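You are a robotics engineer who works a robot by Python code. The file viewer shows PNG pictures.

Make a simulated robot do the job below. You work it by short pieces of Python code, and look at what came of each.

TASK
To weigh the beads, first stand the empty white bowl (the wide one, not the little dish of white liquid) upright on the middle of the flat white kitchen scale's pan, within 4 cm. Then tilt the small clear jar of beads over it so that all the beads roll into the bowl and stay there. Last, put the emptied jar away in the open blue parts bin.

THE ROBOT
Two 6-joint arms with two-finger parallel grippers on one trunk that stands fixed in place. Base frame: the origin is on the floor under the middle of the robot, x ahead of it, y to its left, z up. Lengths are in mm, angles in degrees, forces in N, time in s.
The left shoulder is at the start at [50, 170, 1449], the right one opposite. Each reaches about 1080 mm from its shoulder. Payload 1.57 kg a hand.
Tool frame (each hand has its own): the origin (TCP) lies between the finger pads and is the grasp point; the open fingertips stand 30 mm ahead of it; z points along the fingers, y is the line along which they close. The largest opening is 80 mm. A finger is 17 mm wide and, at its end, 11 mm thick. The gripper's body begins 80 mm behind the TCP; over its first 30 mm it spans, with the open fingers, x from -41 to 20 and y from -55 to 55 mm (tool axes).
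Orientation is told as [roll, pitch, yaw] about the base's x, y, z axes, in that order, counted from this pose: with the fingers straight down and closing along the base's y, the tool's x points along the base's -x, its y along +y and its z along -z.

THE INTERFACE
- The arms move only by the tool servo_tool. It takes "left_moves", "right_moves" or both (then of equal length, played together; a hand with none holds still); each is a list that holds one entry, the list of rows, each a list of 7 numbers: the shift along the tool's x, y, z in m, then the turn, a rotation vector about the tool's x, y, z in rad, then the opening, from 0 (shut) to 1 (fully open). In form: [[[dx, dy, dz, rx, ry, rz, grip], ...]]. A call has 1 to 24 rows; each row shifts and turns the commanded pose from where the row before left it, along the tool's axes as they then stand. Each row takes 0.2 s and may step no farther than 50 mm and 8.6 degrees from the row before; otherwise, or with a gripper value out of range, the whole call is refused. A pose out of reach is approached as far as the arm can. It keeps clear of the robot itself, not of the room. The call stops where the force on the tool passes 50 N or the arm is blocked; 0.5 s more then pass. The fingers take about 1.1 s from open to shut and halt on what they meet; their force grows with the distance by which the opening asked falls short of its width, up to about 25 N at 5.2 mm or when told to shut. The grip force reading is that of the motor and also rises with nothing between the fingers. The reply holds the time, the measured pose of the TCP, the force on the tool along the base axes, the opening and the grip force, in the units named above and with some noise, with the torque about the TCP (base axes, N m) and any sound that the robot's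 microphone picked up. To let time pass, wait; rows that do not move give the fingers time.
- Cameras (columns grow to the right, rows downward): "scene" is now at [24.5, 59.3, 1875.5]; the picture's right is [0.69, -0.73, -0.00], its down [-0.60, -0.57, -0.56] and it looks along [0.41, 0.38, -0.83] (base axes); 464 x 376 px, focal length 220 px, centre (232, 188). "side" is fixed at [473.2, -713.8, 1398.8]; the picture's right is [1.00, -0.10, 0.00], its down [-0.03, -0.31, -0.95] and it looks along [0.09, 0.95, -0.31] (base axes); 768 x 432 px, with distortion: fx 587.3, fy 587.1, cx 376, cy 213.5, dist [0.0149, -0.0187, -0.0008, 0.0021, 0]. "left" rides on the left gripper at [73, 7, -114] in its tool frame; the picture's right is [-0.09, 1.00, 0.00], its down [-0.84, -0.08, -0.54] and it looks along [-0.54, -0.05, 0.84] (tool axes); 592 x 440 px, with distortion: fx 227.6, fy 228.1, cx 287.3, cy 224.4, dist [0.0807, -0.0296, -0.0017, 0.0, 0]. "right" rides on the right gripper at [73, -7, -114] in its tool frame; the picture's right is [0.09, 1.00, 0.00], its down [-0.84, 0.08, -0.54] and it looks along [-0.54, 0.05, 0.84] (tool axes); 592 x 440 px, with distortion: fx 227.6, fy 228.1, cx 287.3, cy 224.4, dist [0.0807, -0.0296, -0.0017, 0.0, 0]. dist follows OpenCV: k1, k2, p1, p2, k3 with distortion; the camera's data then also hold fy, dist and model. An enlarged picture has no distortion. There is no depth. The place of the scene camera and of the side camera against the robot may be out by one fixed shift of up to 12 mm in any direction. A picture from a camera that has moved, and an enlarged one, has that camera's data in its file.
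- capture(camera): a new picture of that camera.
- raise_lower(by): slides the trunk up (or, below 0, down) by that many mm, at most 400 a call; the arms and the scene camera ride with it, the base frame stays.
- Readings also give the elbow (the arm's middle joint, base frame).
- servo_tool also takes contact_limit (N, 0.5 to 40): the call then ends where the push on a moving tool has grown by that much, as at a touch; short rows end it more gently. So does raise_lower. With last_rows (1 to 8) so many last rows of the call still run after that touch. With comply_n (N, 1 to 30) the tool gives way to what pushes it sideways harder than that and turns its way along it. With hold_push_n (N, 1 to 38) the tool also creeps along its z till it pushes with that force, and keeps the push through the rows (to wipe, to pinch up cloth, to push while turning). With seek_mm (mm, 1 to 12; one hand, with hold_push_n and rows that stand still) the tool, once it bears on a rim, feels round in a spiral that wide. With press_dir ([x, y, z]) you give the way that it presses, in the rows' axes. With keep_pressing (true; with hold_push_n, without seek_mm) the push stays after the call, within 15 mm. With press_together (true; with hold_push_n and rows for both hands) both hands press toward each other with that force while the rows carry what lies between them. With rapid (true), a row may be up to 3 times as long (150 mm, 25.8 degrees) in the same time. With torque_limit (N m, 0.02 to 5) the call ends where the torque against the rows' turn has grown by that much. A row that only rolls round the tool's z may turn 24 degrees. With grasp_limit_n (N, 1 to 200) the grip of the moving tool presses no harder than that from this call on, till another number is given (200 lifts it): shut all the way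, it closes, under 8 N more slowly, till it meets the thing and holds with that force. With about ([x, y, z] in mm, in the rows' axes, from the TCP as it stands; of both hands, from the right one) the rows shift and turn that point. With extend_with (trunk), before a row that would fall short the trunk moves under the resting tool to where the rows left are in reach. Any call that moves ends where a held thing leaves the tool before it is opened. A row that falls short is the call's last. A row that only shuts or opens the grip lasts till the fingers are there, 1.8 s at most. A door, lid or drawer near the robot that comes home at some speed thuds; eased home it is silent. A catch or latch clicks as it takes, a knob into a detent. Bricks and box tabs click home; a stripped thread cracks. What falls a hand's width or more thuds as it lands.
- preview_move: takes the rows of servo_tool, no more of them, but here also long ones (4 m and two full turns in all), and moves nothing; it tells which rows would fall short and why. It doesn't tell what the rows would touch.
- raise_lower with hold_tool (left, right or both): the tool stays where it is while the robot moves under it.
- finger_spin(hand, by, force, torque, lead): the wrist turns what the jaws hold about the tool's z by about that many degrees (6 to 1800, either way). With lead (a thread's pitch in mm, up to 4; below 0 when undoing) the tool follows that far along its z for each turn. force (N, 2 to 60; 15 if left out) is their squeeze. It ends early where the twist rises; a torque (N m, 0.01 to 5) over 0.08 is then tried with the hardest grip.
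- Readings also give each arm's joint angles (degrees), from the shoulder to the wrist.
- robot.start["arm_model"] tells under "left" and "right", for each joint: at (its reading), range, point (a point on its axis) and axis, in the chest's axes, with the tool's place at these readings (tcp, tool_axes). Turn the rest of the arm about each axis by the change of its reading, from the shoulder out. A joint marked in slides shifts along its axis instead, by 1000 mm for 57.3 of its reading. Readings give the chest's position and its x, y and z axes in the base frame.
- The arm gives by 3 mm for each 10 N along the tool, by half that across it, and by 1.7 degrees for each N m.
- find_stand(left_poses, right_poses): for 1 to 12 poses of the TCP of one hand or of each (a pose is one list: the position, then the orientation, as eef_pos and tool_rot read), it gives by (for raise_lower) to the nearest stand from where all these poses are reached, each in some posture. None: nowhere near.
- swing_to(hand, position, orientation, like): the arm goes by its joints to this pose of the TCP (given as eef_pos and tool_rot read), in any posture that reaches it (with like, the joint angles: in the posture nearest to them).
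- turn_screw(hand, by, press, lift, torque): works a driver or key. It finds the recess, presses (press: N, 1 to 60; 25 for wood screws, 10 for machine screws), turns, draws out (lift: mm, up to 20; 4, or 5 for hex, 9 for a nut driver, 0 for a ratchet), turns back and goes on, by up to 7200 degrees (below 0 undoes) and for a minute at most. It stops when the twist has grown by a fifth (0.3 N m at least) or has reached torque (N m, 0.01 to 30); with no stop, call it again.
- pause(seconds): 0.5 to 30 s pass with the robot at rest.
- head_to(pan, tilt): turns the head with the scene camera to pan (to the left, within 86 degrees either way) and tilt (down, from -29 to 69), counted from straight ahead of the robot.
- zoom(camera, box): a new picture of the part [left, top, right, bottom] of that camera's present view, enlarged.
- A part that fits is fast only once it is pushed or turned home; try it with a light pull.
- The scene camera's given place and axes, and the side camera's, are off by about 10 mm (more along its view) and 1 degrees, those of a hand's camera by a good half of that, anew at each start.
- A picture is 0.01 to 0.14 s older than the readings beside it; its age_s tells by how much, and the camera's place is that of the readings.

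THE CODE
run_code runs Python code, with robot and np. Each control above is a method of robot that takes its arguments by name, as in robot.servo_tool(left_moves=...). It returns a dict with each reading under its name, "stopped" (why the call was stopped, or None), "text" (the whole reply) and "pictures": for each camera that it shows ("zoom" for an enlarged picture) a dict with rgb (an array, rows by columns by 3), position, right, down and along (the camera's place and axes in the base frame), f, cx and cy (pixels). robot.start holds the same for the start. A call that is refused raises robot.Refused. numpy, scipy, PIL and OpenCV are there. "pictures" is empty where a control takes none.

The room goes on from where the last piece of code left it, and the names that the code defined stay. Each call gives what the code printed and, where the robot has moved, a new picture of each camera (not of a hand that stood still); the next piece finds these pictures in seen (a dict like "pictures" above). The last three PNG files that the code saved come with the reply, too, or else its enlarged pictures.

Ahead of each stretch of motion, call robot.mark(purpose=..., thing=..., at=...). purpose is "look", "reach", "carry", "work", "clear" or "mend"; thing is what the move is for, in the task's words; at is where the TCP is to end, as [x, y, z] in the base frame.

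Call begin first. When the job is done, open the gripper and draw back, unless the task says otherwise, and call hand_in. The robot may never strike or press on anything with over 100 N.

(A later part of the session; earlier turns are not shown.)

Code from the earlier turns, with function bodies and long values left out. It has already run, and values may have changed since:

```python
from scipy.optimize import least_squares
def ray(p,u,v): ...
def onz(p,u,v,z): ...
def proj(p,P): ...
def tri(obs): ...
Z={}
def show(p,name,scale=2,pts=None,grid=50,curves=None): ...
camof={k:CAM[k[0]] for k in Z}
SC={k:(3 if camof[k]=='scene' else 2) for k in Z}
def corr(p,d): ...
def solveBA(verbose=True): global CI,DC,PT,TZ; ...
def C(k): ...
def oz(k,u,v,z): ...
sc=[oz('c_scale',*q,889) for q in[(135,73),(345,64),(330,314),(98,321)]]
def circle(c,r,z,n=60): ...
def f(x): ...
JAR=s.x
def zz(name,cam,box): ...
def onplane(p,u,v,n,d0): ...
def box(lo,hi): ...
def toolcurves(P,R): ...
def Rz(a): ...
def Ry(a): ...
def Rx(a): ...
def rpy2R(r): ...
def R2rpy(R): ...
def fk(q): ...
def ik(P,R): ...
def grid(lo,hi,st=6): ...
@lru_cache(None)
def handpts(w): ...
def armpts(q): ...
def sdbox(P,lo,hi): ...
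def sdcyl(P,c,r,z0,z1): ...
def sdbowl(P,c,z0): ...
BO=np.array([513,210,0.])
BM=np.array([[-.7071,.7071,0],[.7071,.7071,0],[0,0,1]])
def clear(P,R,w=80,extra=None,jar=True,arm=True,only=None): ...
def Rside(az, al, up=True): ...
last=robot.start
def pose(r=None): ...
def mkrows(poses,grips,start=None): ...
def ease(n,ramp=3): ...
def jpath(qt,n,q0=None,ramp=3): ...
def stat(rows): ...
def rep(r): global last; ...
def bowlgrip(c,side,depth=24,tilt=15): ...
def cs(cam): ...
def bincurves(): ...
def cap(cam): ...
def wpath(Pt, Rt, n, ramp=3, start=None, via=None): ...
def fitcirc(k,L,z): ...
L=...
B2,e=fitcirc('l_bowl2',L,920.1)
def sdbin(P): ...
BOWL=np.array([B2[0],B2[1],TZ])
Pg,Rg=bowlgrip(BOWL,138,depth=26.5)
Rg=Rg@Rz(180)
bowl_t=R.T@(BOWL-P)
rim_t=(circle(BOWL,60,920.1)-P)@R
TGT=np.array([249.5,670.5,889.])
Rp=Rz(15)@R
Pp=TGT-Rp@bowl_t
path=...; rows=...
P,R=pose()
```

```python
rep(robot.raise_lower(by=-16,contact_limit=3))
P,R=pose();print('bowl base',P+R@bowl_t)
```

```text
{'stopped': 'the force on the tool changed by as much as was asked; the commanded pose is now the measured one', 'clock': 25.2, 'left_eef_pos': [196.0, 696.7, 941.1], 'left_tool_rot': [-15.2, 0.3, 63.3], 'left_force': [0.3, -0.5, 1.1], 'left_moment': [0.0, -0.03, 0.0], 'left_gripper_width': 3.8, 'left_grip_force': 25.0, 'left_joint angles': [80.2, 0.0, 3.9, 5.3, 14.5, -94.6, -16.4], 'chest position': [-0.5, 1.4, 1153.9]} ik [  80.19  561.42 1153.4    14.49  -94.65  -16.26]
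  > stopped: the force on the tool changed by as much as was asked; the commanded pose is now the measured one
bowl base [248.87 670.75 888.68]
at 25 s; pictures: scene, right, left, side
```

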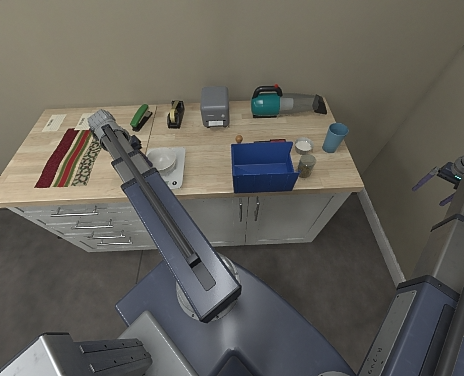

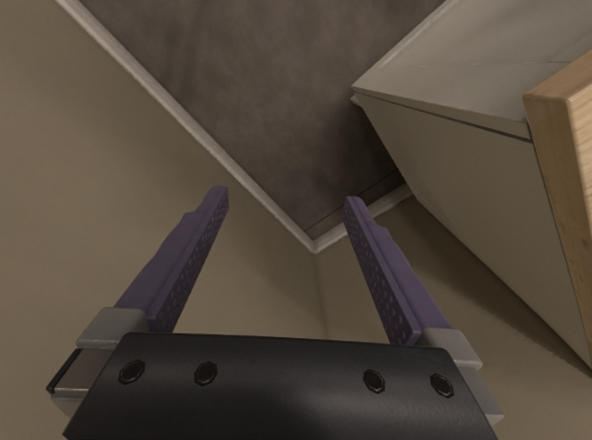

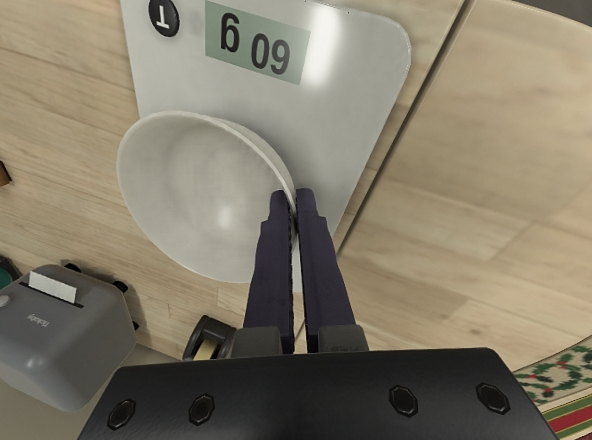

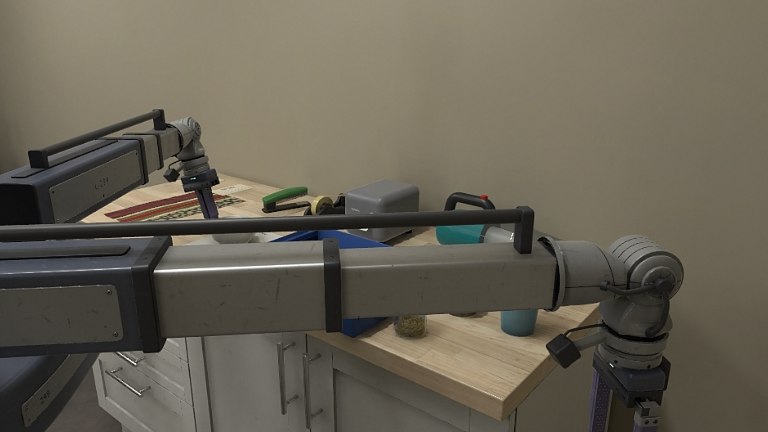

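```python
BOWL=np.array([248.9,670.7,889.])
AL=40;H=44
JAR[:2]=[614.0,228.0]
Pj=np.array([JAR[0],JAR[1],954.4-H]);Rj=Rside(108,AL);qj=ik(Pj,Rj);print(qj)
for dz in(0,20,40,80,120):print(dz,clear(Pj+[0,0,dz],Rj,80))
for up in(60,75,90):
    q0=ik(*pose());q0[2]+=up
    path=wpath(Pj,Rj,19,3,start=fk(q0));ws=np.clip(np.linspace(20,90,19),36,80).round()
    cl=[clear(*p,w) for p,w in zip(path,ws)];print(up,stat(mkrows(path,1,fk(q0))),{k:min(c[k] for c in cl) for k in cl[0]})
print(np.array([ik(*p) for p in path]))
Rt0=Rside(0,AL)
def jarpts(h): return np.concatenate([circle([0,0],30,z,40) for z in np.linspace(h-84,h,15)])@Rt0
from scipy.optimize import brentq
def pourpose(th,Wz,lipz,d,head):
    t=np.radians(th);a=np.radians(AL)
    c=((Wz-lipz-30*np.sin(t)+H*np.cos(t))/220-np.sin(a)*np.cos(t))/(np.cos(a)*np.sin(t));ph=np.degrees(np.arccos(np.clip(c,-1,1)))
    return pourpose2(th,ph,Wz,d,head)
def pourpose2(th,ph,Wz,d,head):
    J=Ry(th)@Rz(-ph);z=(J@Rt0)[:,2];chi=head-np.degrees(np.arctan2(z[1],z[0]));J=Rz(chi)@J;R=J@Rt0
    lip=J@[30*np.cos(np.radians(ph)),30*np.sin(np.radians(ph)),H]
    P=BOWL-d*Rz(chi)[:,0]-lip;P[2]=Wz+220*R[2,2]
    return P,R,ph,chi,P+lip
for Wz in(1040,1055):
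  print(Wz)
  for th,lz in[(45,985),(55,978),(65,972),(75,966),(85,960),(90,957),(95,955),(100,952),(105,950),(110,949),(115,949),(120,949),(125,951),(130,960),(135,970)]:
    P,R,ph,chi,lip=pourpose(th,Wz,lz,22,112);c=clear(P,R,60,extra=jarpts(H),jar=False)
    print(th,round(ph),round(chi),lip[2].round(),ik(P,R),{k:c[k] for k in('bin','bowl','scale','table')})
```

```text
[  -9.45  625.27 1051.81  -46.6  -110.68  -71.53]
0 {'bin': 4.2, 'table': 14.2, 'cup': 89.3, 'dish': 38.3, 'bowl': 413.9, 'back': 192.5, 'scale': 340.4, 'jar': 10.0}
20 {'bin': 4.2, 'table': 34.2, 'cup': 89.3, 'dish': 39.6, 'bowl': 416.6, 'back': 192.5, 'scale': 346.5, 'jar': 10.0}
40 {'bin': 4.2, 'table': 54.2, 'cup': 89.8, 'dish': 44.7, 'bowl': 420.2, 'back': 192.5, 'scale': 353.6, 'jar': 10.0}
80 {'bin': 29.1, 'table': 94.2, 'cup': 99.7, 'dish': 71.9, 'bowl': 430.2, 'back': 192.5, 'scale': 370.7, 'jar': 17.0}
120 {'bin': 42.9, 'table': 134.2, 'cup': 114.3, 'dish': 107.4, 'bowl': 443.5, 'back': 192.5, 'scale': 391.2, 'jar': 51.9}
60 (19, np.float64(49.6), np.float64(9.1)) {'bin': -5.6, 'table': 91.3, 'cup': 135.8, 'dish': 146.8, 'bowl': 22.7, 'back': 185.4, 'scale': 72.7, 'jar': 90.0}
75 (19, np.float64(49.6), np.float64(9.1)) {'bin': 1.7, 'table': 106.3, 'cup': 145.6, 'dish': 161.3, 'bowl': 37.7, 'back': 190.3, 'scale': 87.7, 'jar': 104.6}
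90 (19, np.float64(49.6), np.float64(9.1)) {'bin': 16.7, 'table': 121.3, 'cup': 154.6, 'dish': 175.9, 'bowl': 52.7, 'back': 196.2, 'scale': 102.7, 'jar': 119.3}
[[  79.52  555.65 1243.4    13.76  -94.69  -16.96]
 [  77.42  538.82 1243.4    11.54  -94.82  -18.96]
 [  73.62  512.52 1243.4     7.85  -94.97  -21.99]
 [  68.55  484.27 1243.4     3.44  -95.17  -25.07]
 [  62.9   460.26 1243.4    -0.92  -95.51  -27.58]
 [  56.7   441.19 1243.4    -5.2   -96.11  -29.58]
 [  50.02  427.71 1243.4    -9.35  -97.07  -31.2 ]
 [  43.01  420.36 1243.4   -13.36  -98.43  -32.66]
 [  35.87  419.47 1243.4   -17.18 -100.17  -34.2 ]
 [  28.8   425.08 1243.4   -20.84 -102.19  -36.07]
 [  22.01  436.93 1243.4   -24.36 -104.33  -38.51]
 [  15.67  454.54 1243.4   -27.82 -106.41  -41.66]
 [   9.87  477.28 1243.4   -31.25 -108.26  -45.59]
 [   4.64  504.44 1243.4   -34.71 -109.75  -50.3 ]
 [  -0.02  535.36 1243.4   -38.18 -110.74  -55.71]
 [  -4.15  569.42 1243.4   -41.63 -111.18  -61.71]
 [  -7.22  599.82 1243.4   -44.44 -111.07  -67.07]
 [  -8.91  618.82 1243.4   -46.07 -110.8   -70.41]
 [  -9.45  625.27 1243.4   -46.6  -110.68  -71.53]]
1040
45 107 242 985.0 [  49.83  485.57 1040.    -70.76  -63.51  -53.84] {'bin': 55.3, 'bowl': -0.2, 'scale': 36.6, 'table': 55.3}
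55 98 240 978.0 [  49.42  486.76 1040.    -71.49  -63.8   -40.53] {'bin': 52.8, 'bowl': 0.1, 'scale': 40.9, 'table': 59.5}
65 90 239 972.0 [  49.26  485.73 1040.    -72.49  -63.84  -27.65] {'bin': 51.6, 'bowl': 0.4, 'scale': 43.6, 'table': 62.2}
75 83 240 966.0 [  49.24  482.9  1040.    -73.39  -63.74  -14.81] {'bin': 51.3, 'bowl': 3.2, 'scale': 46.5, 'table': 65.2}
85 76 242 960.0 [  49.36  478.39 1040.    -74.1   -63.54   -1.79] {'bin': 51.8, 'bowl': 3.8, 'scale': 49.3, 'table': 68.0}
90 72 243 957.0 [  49.46  475.51 1040.    -74.37  -63.41    4.88] {'bin': 52.2, 'bowl': 4.2, 'scale': 50.1, 'table': 68.8}
95 68 245 955.0 [  49.56  472.14 1040.    -74.87  -63.26   11.61] {'bin': 52.6, 'bowl': 6.3, 'scale': 52.3, 'table': 70.9}
100 63 247 952.0 [  49.72  468.42 1040.    -74.99  -63.09   18.69] {'bin': 53.4, 'bowl': 7.9, 'scale': 53.7, 'table': 72.3}
105 58 250 950.0 [  49.88  464.19 1040.    -75.32  -62.9    25.95] {'bin': 54.0, 'bowl': 10.7, 'scale': 56.5, 'table': 75.1}
110 53 253 949.0 [  50.02  459.45 1040.    -75.86  -62.7    33.5 ] {'bin': 54.5, 'bowl': 14.7, 'scale': 60.0, 'table': 78.6}
115 47 257 949.0 [  50.15  454.17 1040.    -76.6   -62.5    41.45] {'bin': 54.9, 'bowl': 20.1, 'scale': 54.4, 'table': 73.0}
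120 39 263 949.0 [  50.33  448.23 1040.    -77.24  -62.27   50.38] {'bin': 55.4, 'bowl': 26.2, 'scale': 47.9, 'table': 66.5}
125 29 270 951.0 [  50.46  441.42 1040.    -78.37  -62.04   60.38] {'bin': 56.1, 'bowl': 28.5, 'scale': 43.5, 'table': 62.1}
130 22 275 960.0 [  50.25  434.86 1040.    -81.49  -62.01   69.1 ] {'bin': 55.0, 'bowl': 28.8, 'scale': 45.0, 'table': 63.6}
135 9 285 970.0 [  50.16  426.89 1040.    -84.78  -61.94   81.09] {'bin': 54.4, 'bowl': 28.5, 'scale': 48.2, 'table': 66.8}
1055
45 100 238 985.0 [  49.75  488.95 1055.    -66.23  -64.29  -52.4 ] {'bin': 55.4, 'bowl': -0.4, 'scale': 36.6, 'table': 55.2}
55 91 237 978.0 [  49.55  489.61 1055.    -66.95  -64.35  -39.36] {'bin': 54.2, 'bowl': -0.1, 'scale': 40.3, 'table': 58.9}
65 84 238 972.0 [  49.54  488.22 1055.    -67.94  -64.2   -26.54] {'bin': 54.1, 'bowl': 1.1, 'scale': 42.2, 'table': 60.8}
75 78 240 966.0 [  49.66  485.1  1055.    -68.82  -63.95  -13.63] {'bin': 54.9, 'bowl': 3.5, 'scale': 45.6, 'table': 64.2}
85 70 243 960.0 [  49.9   480.28 1055.    -69.52  -63.62   -0.38] {'bin': 56.4, 'bowl': 4.4, 'scale': 47.9, 'table': 66.5}
90 66 245 957.0 [  50.06  477.22 1055.    -69.78  -63.43    6.47] {'bin': 57.3, 'bowl': 5.2, 'scale': 49.0, 'table': 67.6}
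95 62 247 955.0 [  50.21  473.6  1055.    -70.28  -63.21   13.43] {'bin': 58.1, 'bowl': 7.7, 'scale': 51.5, 'table': 70.1}
100 57 250 952.0 [  50.44  469.63 1055.    -70.38  -62.98   20.84] {'bin': 59.5, 'bowl': 9.8, 'scale': 53.3, 'table': 71.9}
105 52 253 950.0 [  50.65  465.03 1055.    -70.7   -62.72   28.57] {'bin': 60.9, 'bowl': 13.1, 'scale': 56.6, 'table': 75.2}
110 45 257 949.0 [  50.85  459.79 1055.    -71.23  -62.45   36.76] {'bin': 61.7, 'bowl': 17.7, 'scale': 60.0, 'table': 78.6}
115 38 262 949.0 [  51.04  453.8  1055.    -71.97  -62.16   45.69] {'bin': 62.2, 'bowl': 23.8, 'scale': 57.7, 'table': 76.3}
120 28 270 949.0 [  51.32  446.59 1055.    -72.59  -61.81   56.54] {'bin': 63.2, 'bowl': 26.8, 'scale': 51.5, 'table': 70.2}
125 11 283 951.0 [  51.71  436.24 1055.    -73.69  -61.29   72.33] {'bin': 65.5, 'bowl': 30.6, 'scale': 48.2, 'table': 66.8}
130 0 -68 966.0 [  51.28  427.04 1055.    -78.57  -61.21   84.44] {'bin': 62.8, 'bowl': 31.8, 'scale': 54.8, 'table': 73.5}
135 0 -68 983.0 [  50.45  423.65 1055.    -84.32  -61.67   87.3 ] {'bin': 58.3, 'bowl': 32.2, 'scale': 63.0, 'table': 81.6}
at 25 s; pictures: none, as the robot has not moved
```

```python
P,R=pose()
robot.mark(purpose='clear',thing='empty white bowl',at=[round(float(x)) for x in P+[0,0,100]])
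rep(robot.servo_tool(left_moves=[[[0,0,0,0,0,0,0.45]]]))
rep(robot.raise_lower(by=100))
Z['left3']=robot.capture(camera='left')['pictures']['left'];camof['left3']='left';SC['left3']=2
show(C('left3'),'a',2,curves=[circle(BOWL,60,938.7),np.array(sc+sc[:1])],grid=0)
Rj=Rside(109.5,AL);Pj=np.array([JAR[0],JAR[1],914.])-4*Rz(109.5)[:,0];print(ik(Pj,Rj),clear(Pj,Rj,75))
path=wpath(Pj,Rj,21,3);gs=np.clip(np.linspace(0.35,1.1,21),0.45,0.94);rows=mkrows(path,gs)
cl=[clear(*p,round(g*80)) for p,g in zip(path,gs)];m={k:min(c[k] for c in cl) for k in cl[0]};print(stat(rows),m)
pv=robot.preview_move(left_moves=[rows])['text'];print(pv)
if 'every row' in pv and min(m.values())>15 and last['stopped'] is None:
    robot.mark(purpose='reach',thing='small clear jar of beads',at=[round(float(x)) for x in Pj])
    rep(robot.servo_tool(left_moves=[rows]))
    show(cap('left'),'b',2,curves=[circle(JAR,30,TZ),circle(JAR,30,954.4)],grid=0)
```

```text
{'stopped': None, 'clock': 26.1, 'left_eef_pos': [196.2, 696.6, 941.1], 'left_tool_rot': [-15.2, 0.4, 63.3], 'left_force': [0.2, -0.4, 0.3], 'left_moment': [0.03, 0.0, -0.01], 'left_gripper_width': 36.0, 'left_grip_force': 0.0, 'left_joint angles': [80.2, 0.0, 3.9, 5.3, 14.5, -94.6, -16.4], 'chest position': [-0.5, 1.4, 1153.9]} ik [  80.16  561.71 1153.4    14.47  -94.73  -16.2 ]
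  > left joints allow a turn about the tool's z of: [150.0, -180.0]
{'stopped': None, 'clock': 27.8, 'left_eef_pos': [196.2, 696.6, 1042.2], 'left_tool_rot': [-15.1, 0.4, 63.3], 'left_force': [0.0, -0.4, -0.2], 'left_moment': [0.01, -0.01, 0.0], 'left_gripper_width': 36.0, 'left_grip_force': 0.0, 'left_joint angles': [80.2, 0.0, 3.9, 5.3, 14.4, -94.6, -16.4], 'chest position': [1.0, 1.9, 1254.5]} ik [  80.12  561.61 1254.6    14.37  -94.69  -16.17]
[  -9.58  631.09 1055.41  -46.17 -111.86  -70.33] {'bin': 9.7, 'table': 17.8, 'cup': 89.9, 'dish': 41.8, 'bowl': 414.6, 'back': 196.6, 'scale': 341.7, 'jar': 7.5}
(21, np.float64(44.5), np.float64(8.0)) {'bin': 25.8, 'table': 132.4, 'cup': 162.5, 'dish': 187.5, 'bowl': 64.0, 'back': 199.5, 'scale': 113.8, 'jar': 129.8}
every row is in reach
{'stopped': None, 'clock': 32.4, 'left_eef_pos': [614.4, 223.6, 1111.8], 'left_tool_rot': [-0.1, 49.9, -70.5], 'left_force': [0.3, -0.6, 0.3], 'left_moment': [0.0, -0.04, 0.0], 'left_gripper_width': 75.7, 'left_grip_force': 0.1, 'left_joint angles': [-9.7, 0.0, 6.2, 7.0, -46.0, -112.0, -70.2], 'chest position': [0.6, 0.1, 1254.5]} ik [  -9.61  630.49 1253.51  -46.02 -111.94  -70.25]
  > left joints allow a turn about the tool's z of: [100.0, -60.0]
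at 32 s; pictures: scene, right, left, side, a.png, b.png
```

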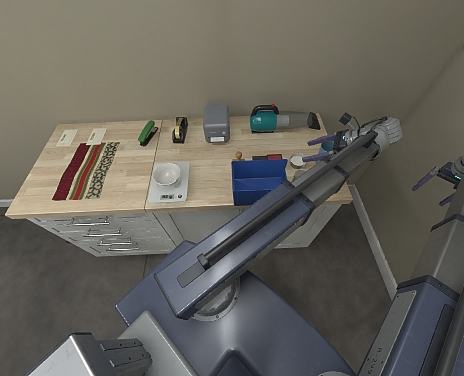

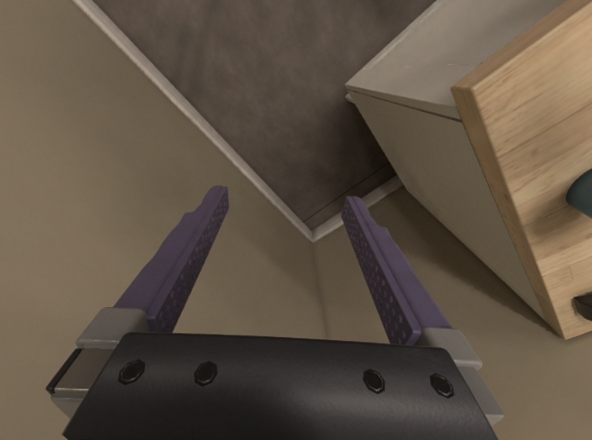

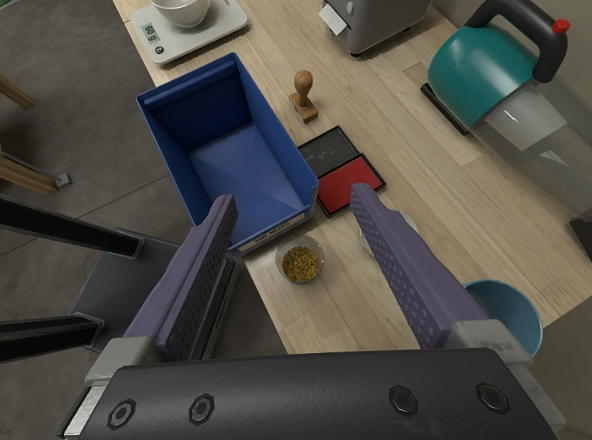

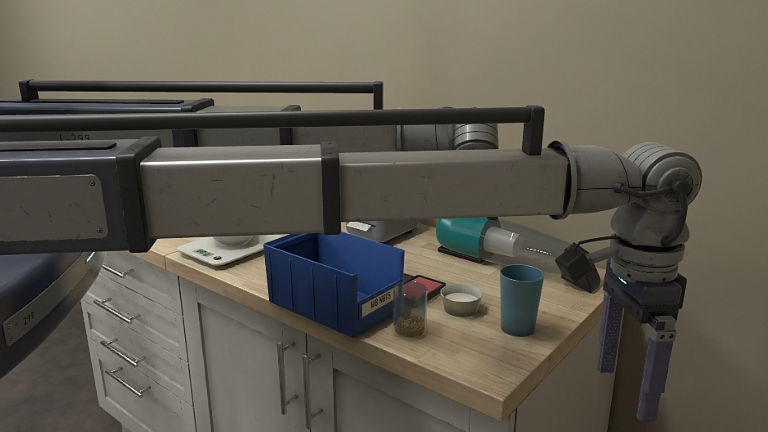

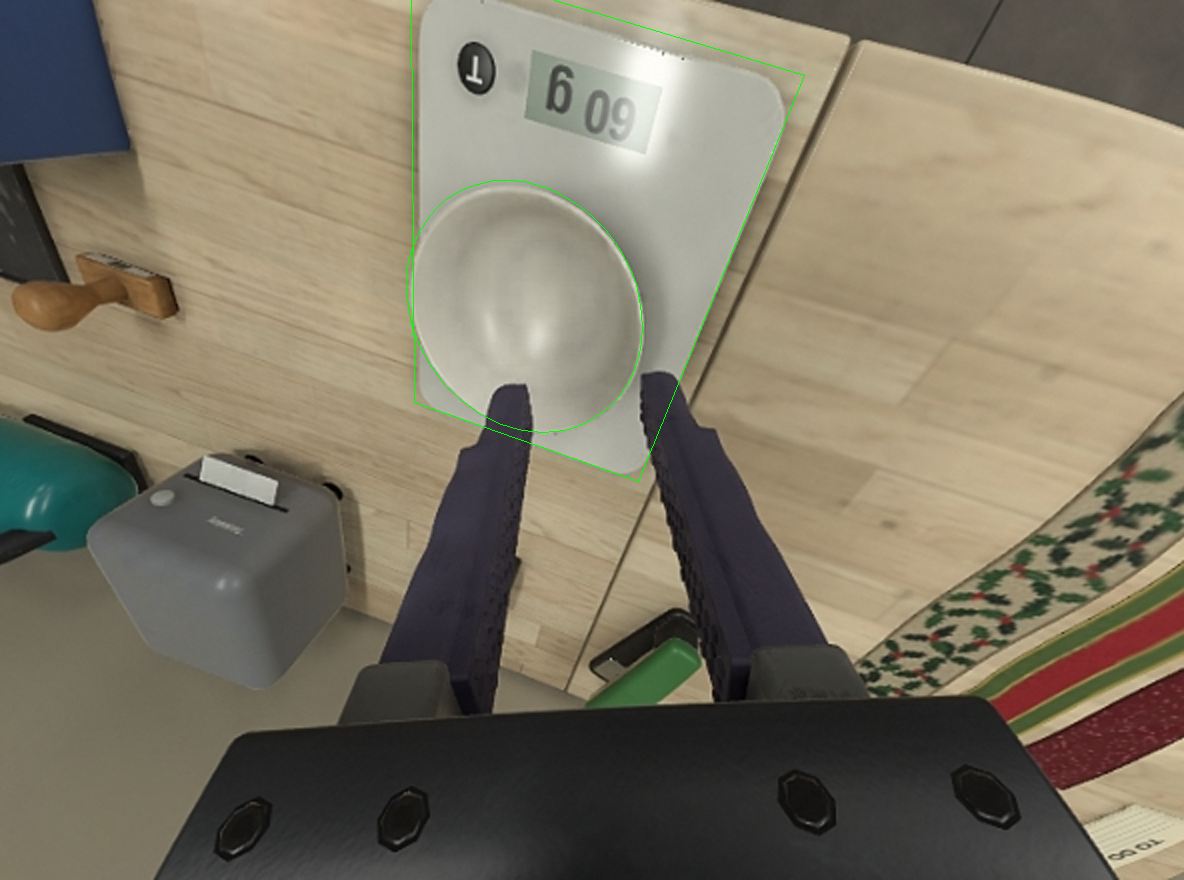

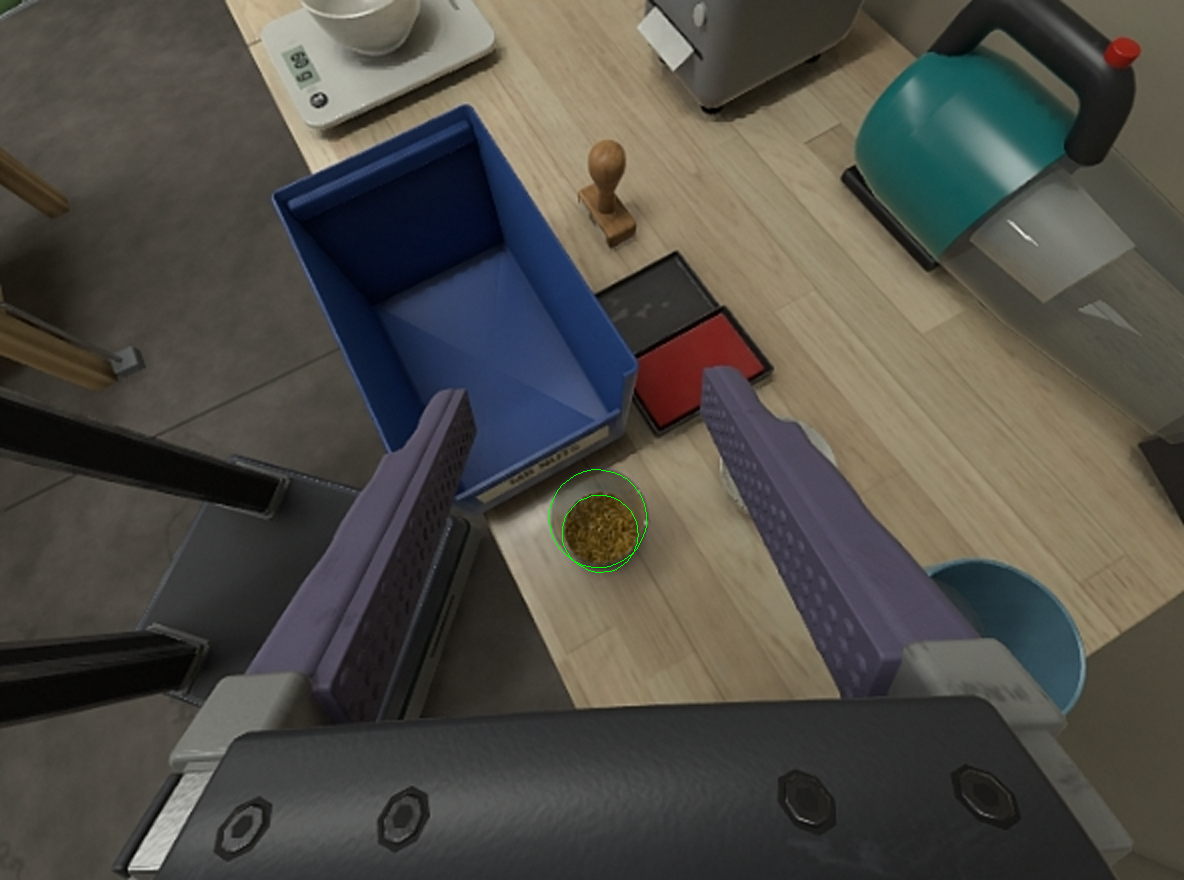

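```python
def bincurves():
    cs_=box([-4,-4,TZ],[232,146,994.6])+[np.array([[-4,8,994.6],[-4,8,939],[-4,133.5,939],[-4,133.5,994.6]])]
    return [c@BM+BO for c in cs_]
show(zz('l_jar','left',[235,195,365,295]),'a',2,curves=[circle(JAR,30,TZ),circle(JAR,30,954.4)]+bincurves(),grid=0)
show(zz('l_bin','left',[100,40,380,270]),'b',2,curves=bincurves(),grid=0)
show(zz('c_bowl','scene',[135,150,200,210]),'c',3,curves=[circle(BOWL,60,938.7),np.array(sc+sc[:1])],grid=0)
P,R=pose();print(clear(np.r_[P[:2],914],R,76),R.T@(np.r_[JAR[:2],P[2]]-P))
```

```text
{'bin': 9.4, 'table': 17.7, 'cup': 90.3, 'dish': 42.4, 'bowl': 414.7, 'back': 197.2, 'scale': 341.8, 'jar': 6.9} [2.76 1.1  3.27]
at 32 s; pictures: a.png, b.png, c.png
```

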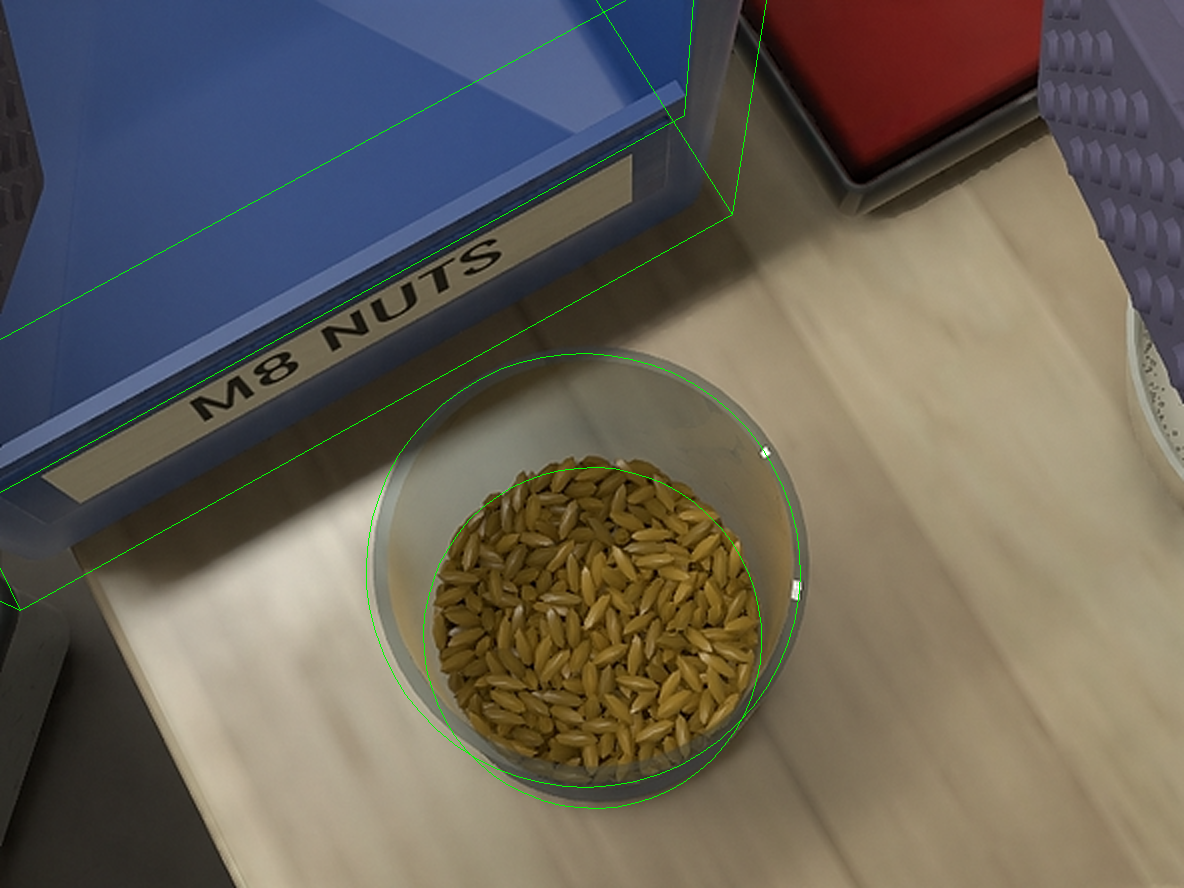

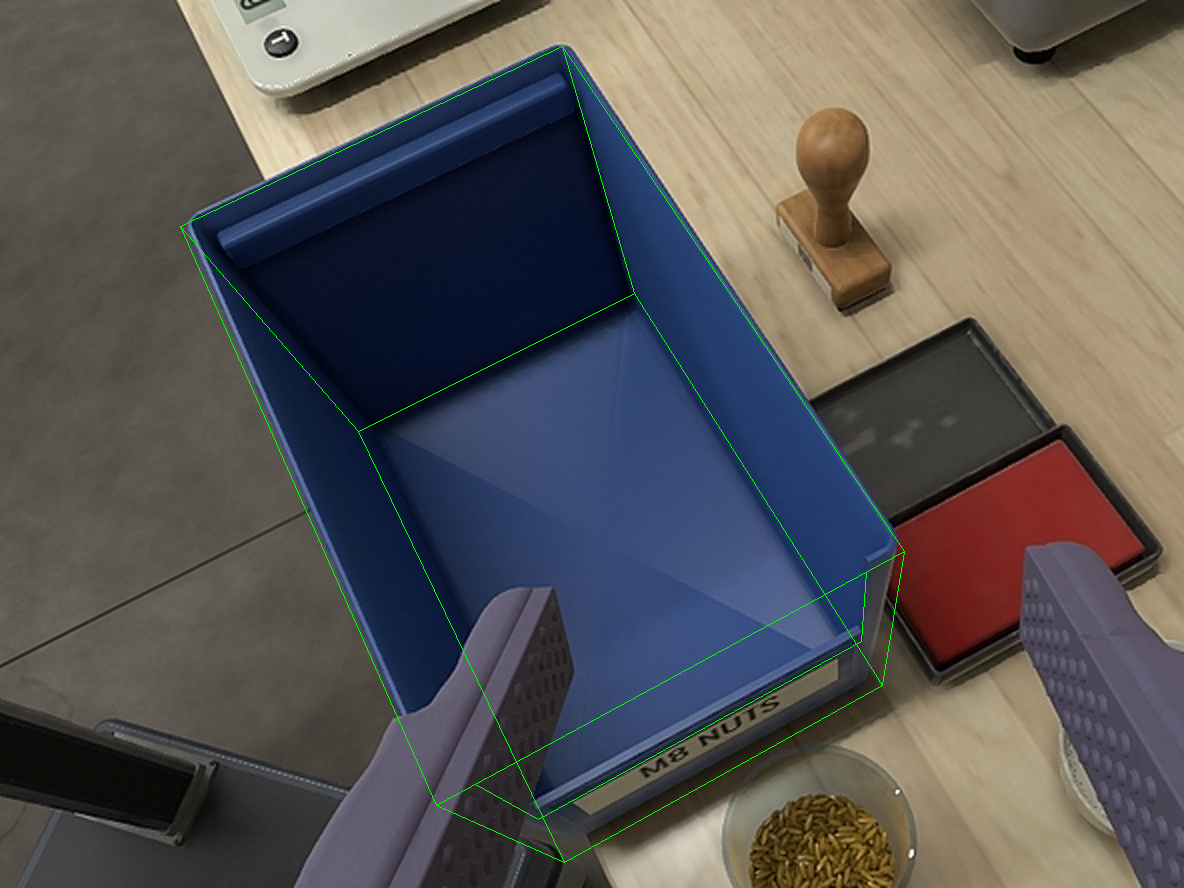

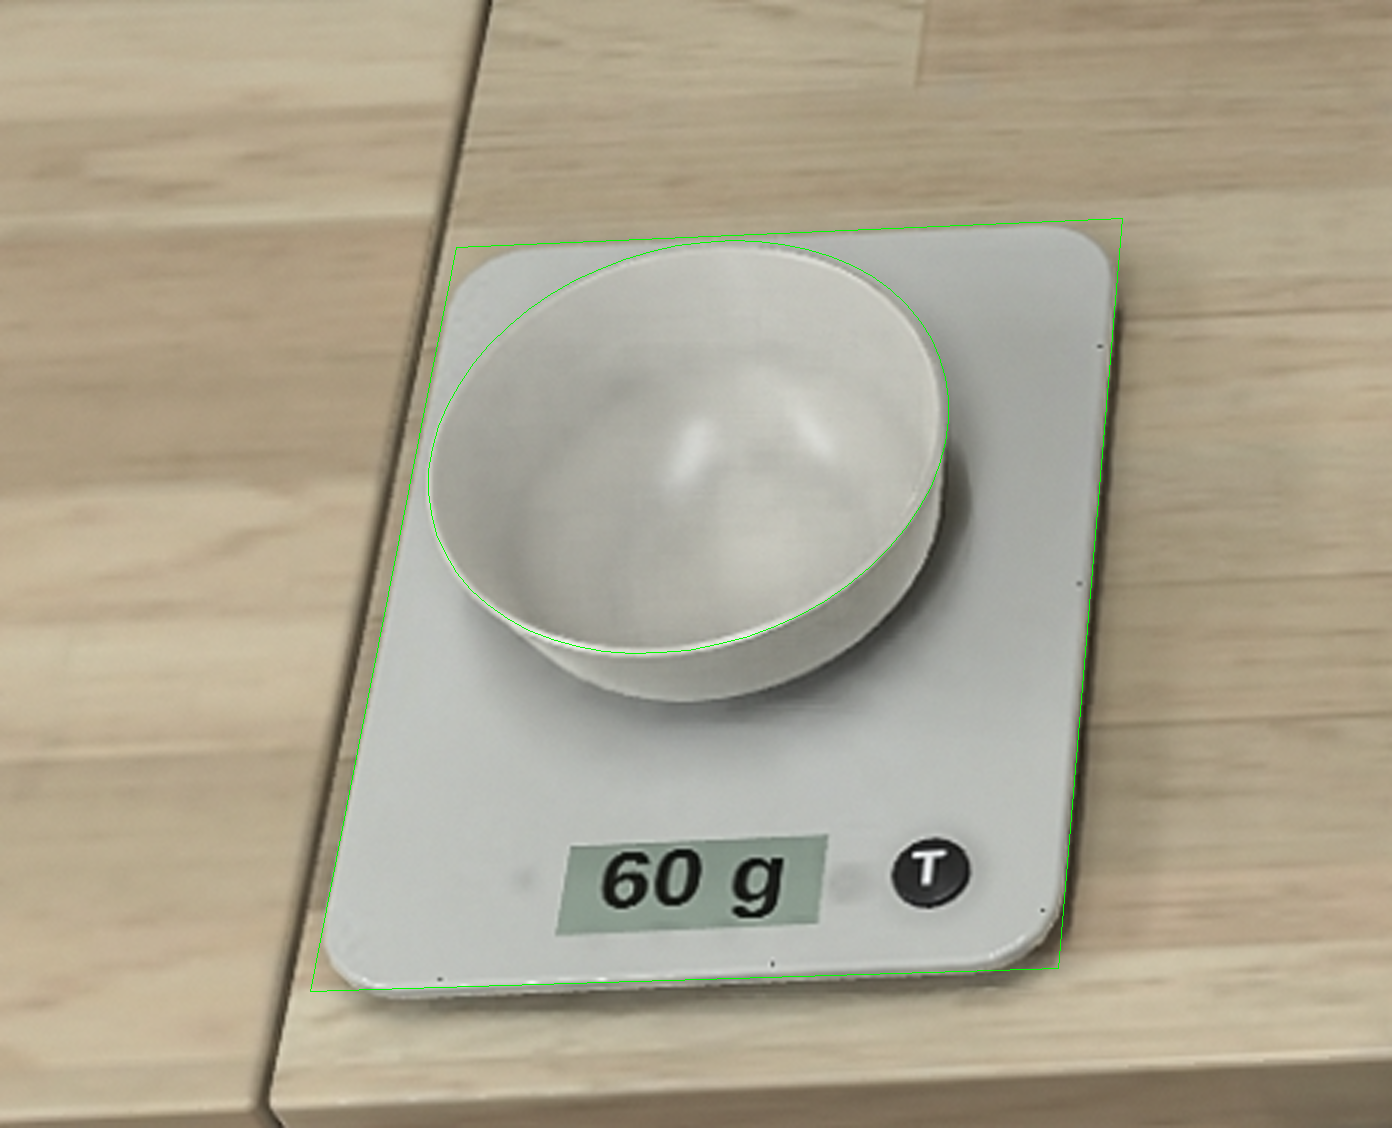

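```python
rep(robot.raise_lower(by=float(914-pose()[0][2])))
Z['left4']=robot.capture(camera='left')['pictures']['left'];camof['left4']='left';SC['left4']=2
show(C('left4'),'a',2,curves=[circle(JAR,30,TZ),circle(JAR,30,954.4)],grid=0)
```

```text
{'stopped': None, 'clock': 35.1, 'left_eef_pos': [615.1, 223.1, 913.5], 'left_tool_rot': [-0.1, 49.9, -70.4], 'left_force': [-0.9, 0.5, 0.3], 'left_moment': [0.05, 0.01, -0.03], 'left_gripper_width': 75.7, 'left_grip_force': 0.0, 'left_joint angles': [-9.7, 0.0, 6.1, 7.0, -46.0, -112.0, -70.1], 'chest position': [0.1, 0.1, 1056.8]} ik [  -9.64  631.52 1055.21  -45.98 -112.03  -70.16]
at 35 s; pictures: scene, right, left, side, a.png
```

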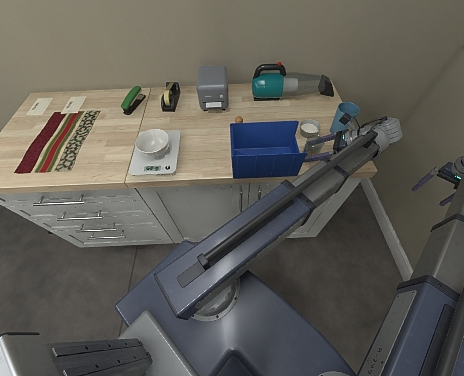

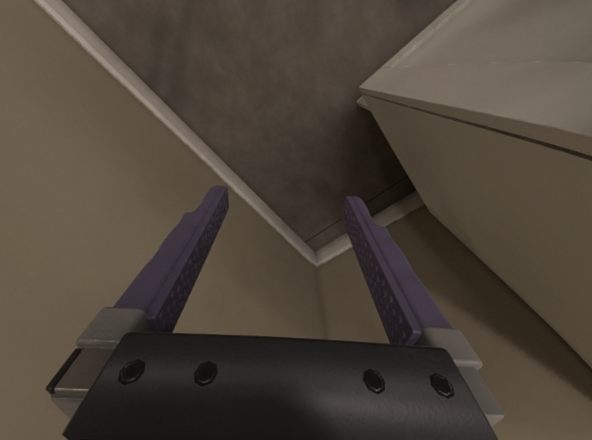

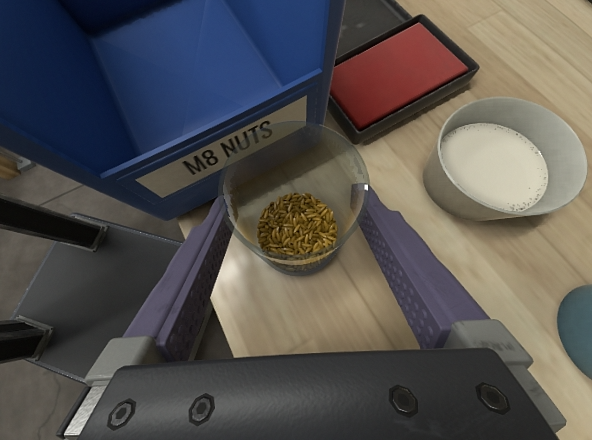

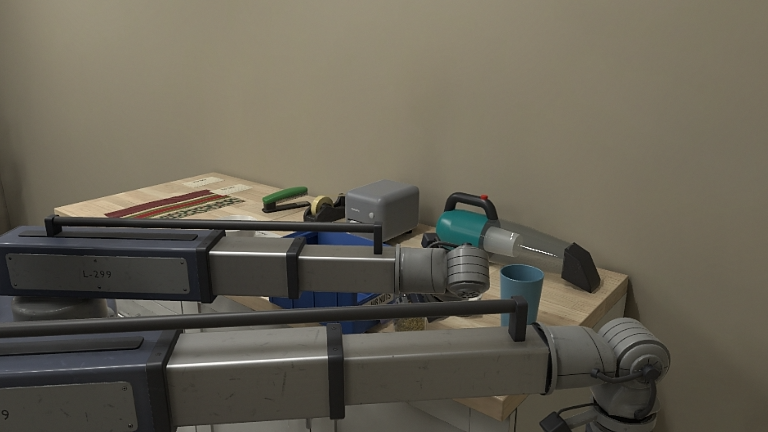

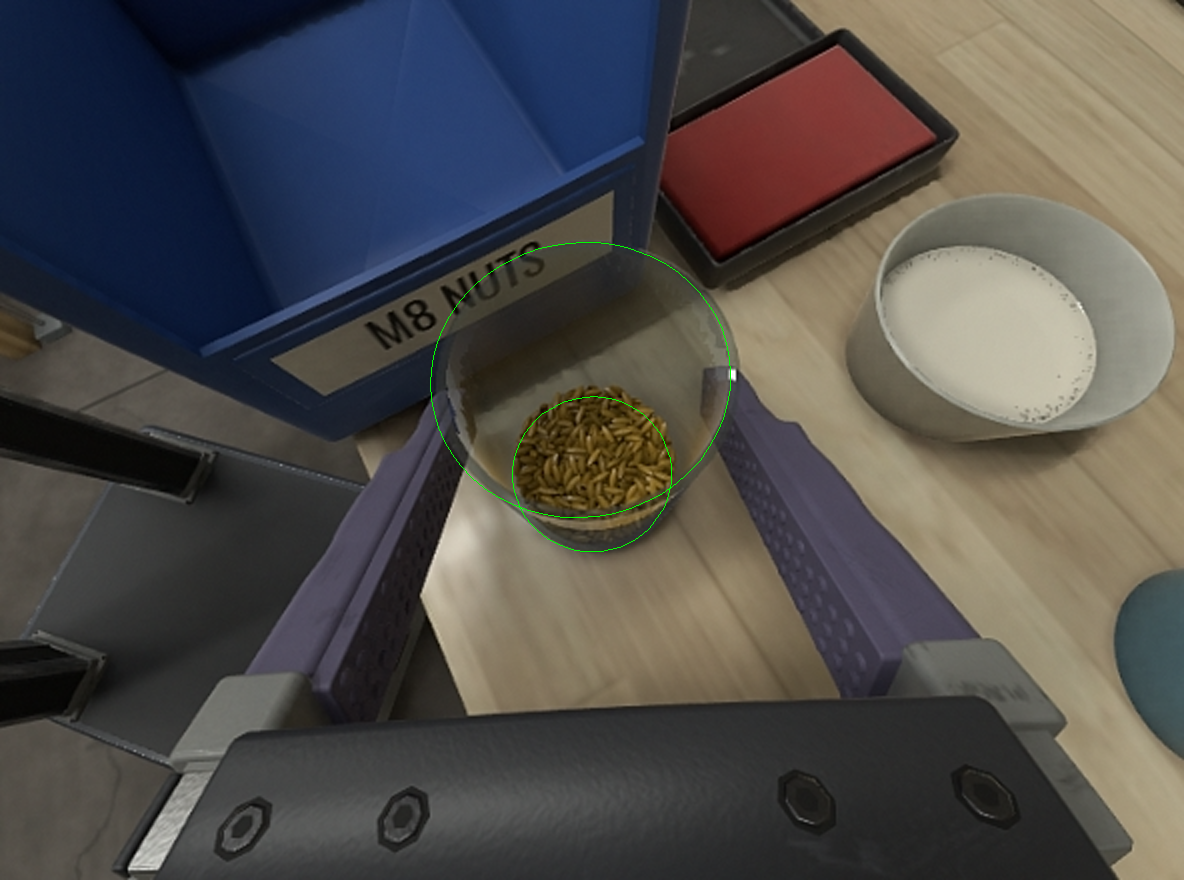

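```python
rep(robot.servo_tool(left_moves=[[[0,0,0,0,0,0,0]]]))
P,R=pose();Pj0,Rj0=P,R
jc=np.array([JAR[0],JAR[1],P[2]]);off=R.T@(jc-P);off[1]=0;jc=P+R@off;print(off)
top_t=(circle(jc,30,954.4)-P)@R;bot_t=(circle(jc,30,TZ)-P)@R
show(cap('left'),'a',2,curves=[top_t@R.T+P,bot_t@R.T+P],grid=0)
if 54<last['left_gripper_width']<62:
    robot.mark(purpose='carry',thing='small clear jar of beads',at=[285,730,985])
    rep(robot.raise_lower(by=152))
    P,R=pose();show(cap('left'),'b',2,curves=[top_t@R.T+P,bot_t@R.T+P],grid=0)
```

```text
{'stopped': None, 'clock': 36.7, 'left_eef_pos': [616.3, 222.4, 913.3], 'left_tool_rot': [0.4, 49.9, -70.3], 'left_force': [0.2, -0.1, -0.1], 'left_moment': [-0.03, 0.01, -0.04], 'left_gripper_width': 58.8, 'left_grip_force': 24.6, 'left_joint angles': [-9.7, 0.0, 6.1, 7.0, -46.1, -111.9, -70.0], 'chest position': [0.2, 0.1, 1056.8]} ik [  -9.75  631.4  1055.    -46.11 -111.72  -70.07]
  > left joints allow a turn about the tool's z of: [100.0, -60.0]
[3.9  0.   4.62]
{'stopped': None, 'clock': 39.0, 'left_eef_pos': [615.1, 224.1, 1066.5], 'left_tool_rot': [0.3, 49.9, -70.3], 'left_force': [0.0, 0.6, 0.1], 'left_moment': [-0.01, -0.04, 0.02], 'left_gripper_width': 58.8, 'left_grip_force': 24.8, 'left_joint angles': [-9.6, 0.0, 6.1, 7.0, -46.1, -111.9, -70.0], 'chest position': [0.3, -0.5, 1207.5]} ik [  -9.6   630.27 1208.21  -46.11 -111.7   -70.17]
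at 39 s; pictures: scene, right, left, side, a.png, b.png
```

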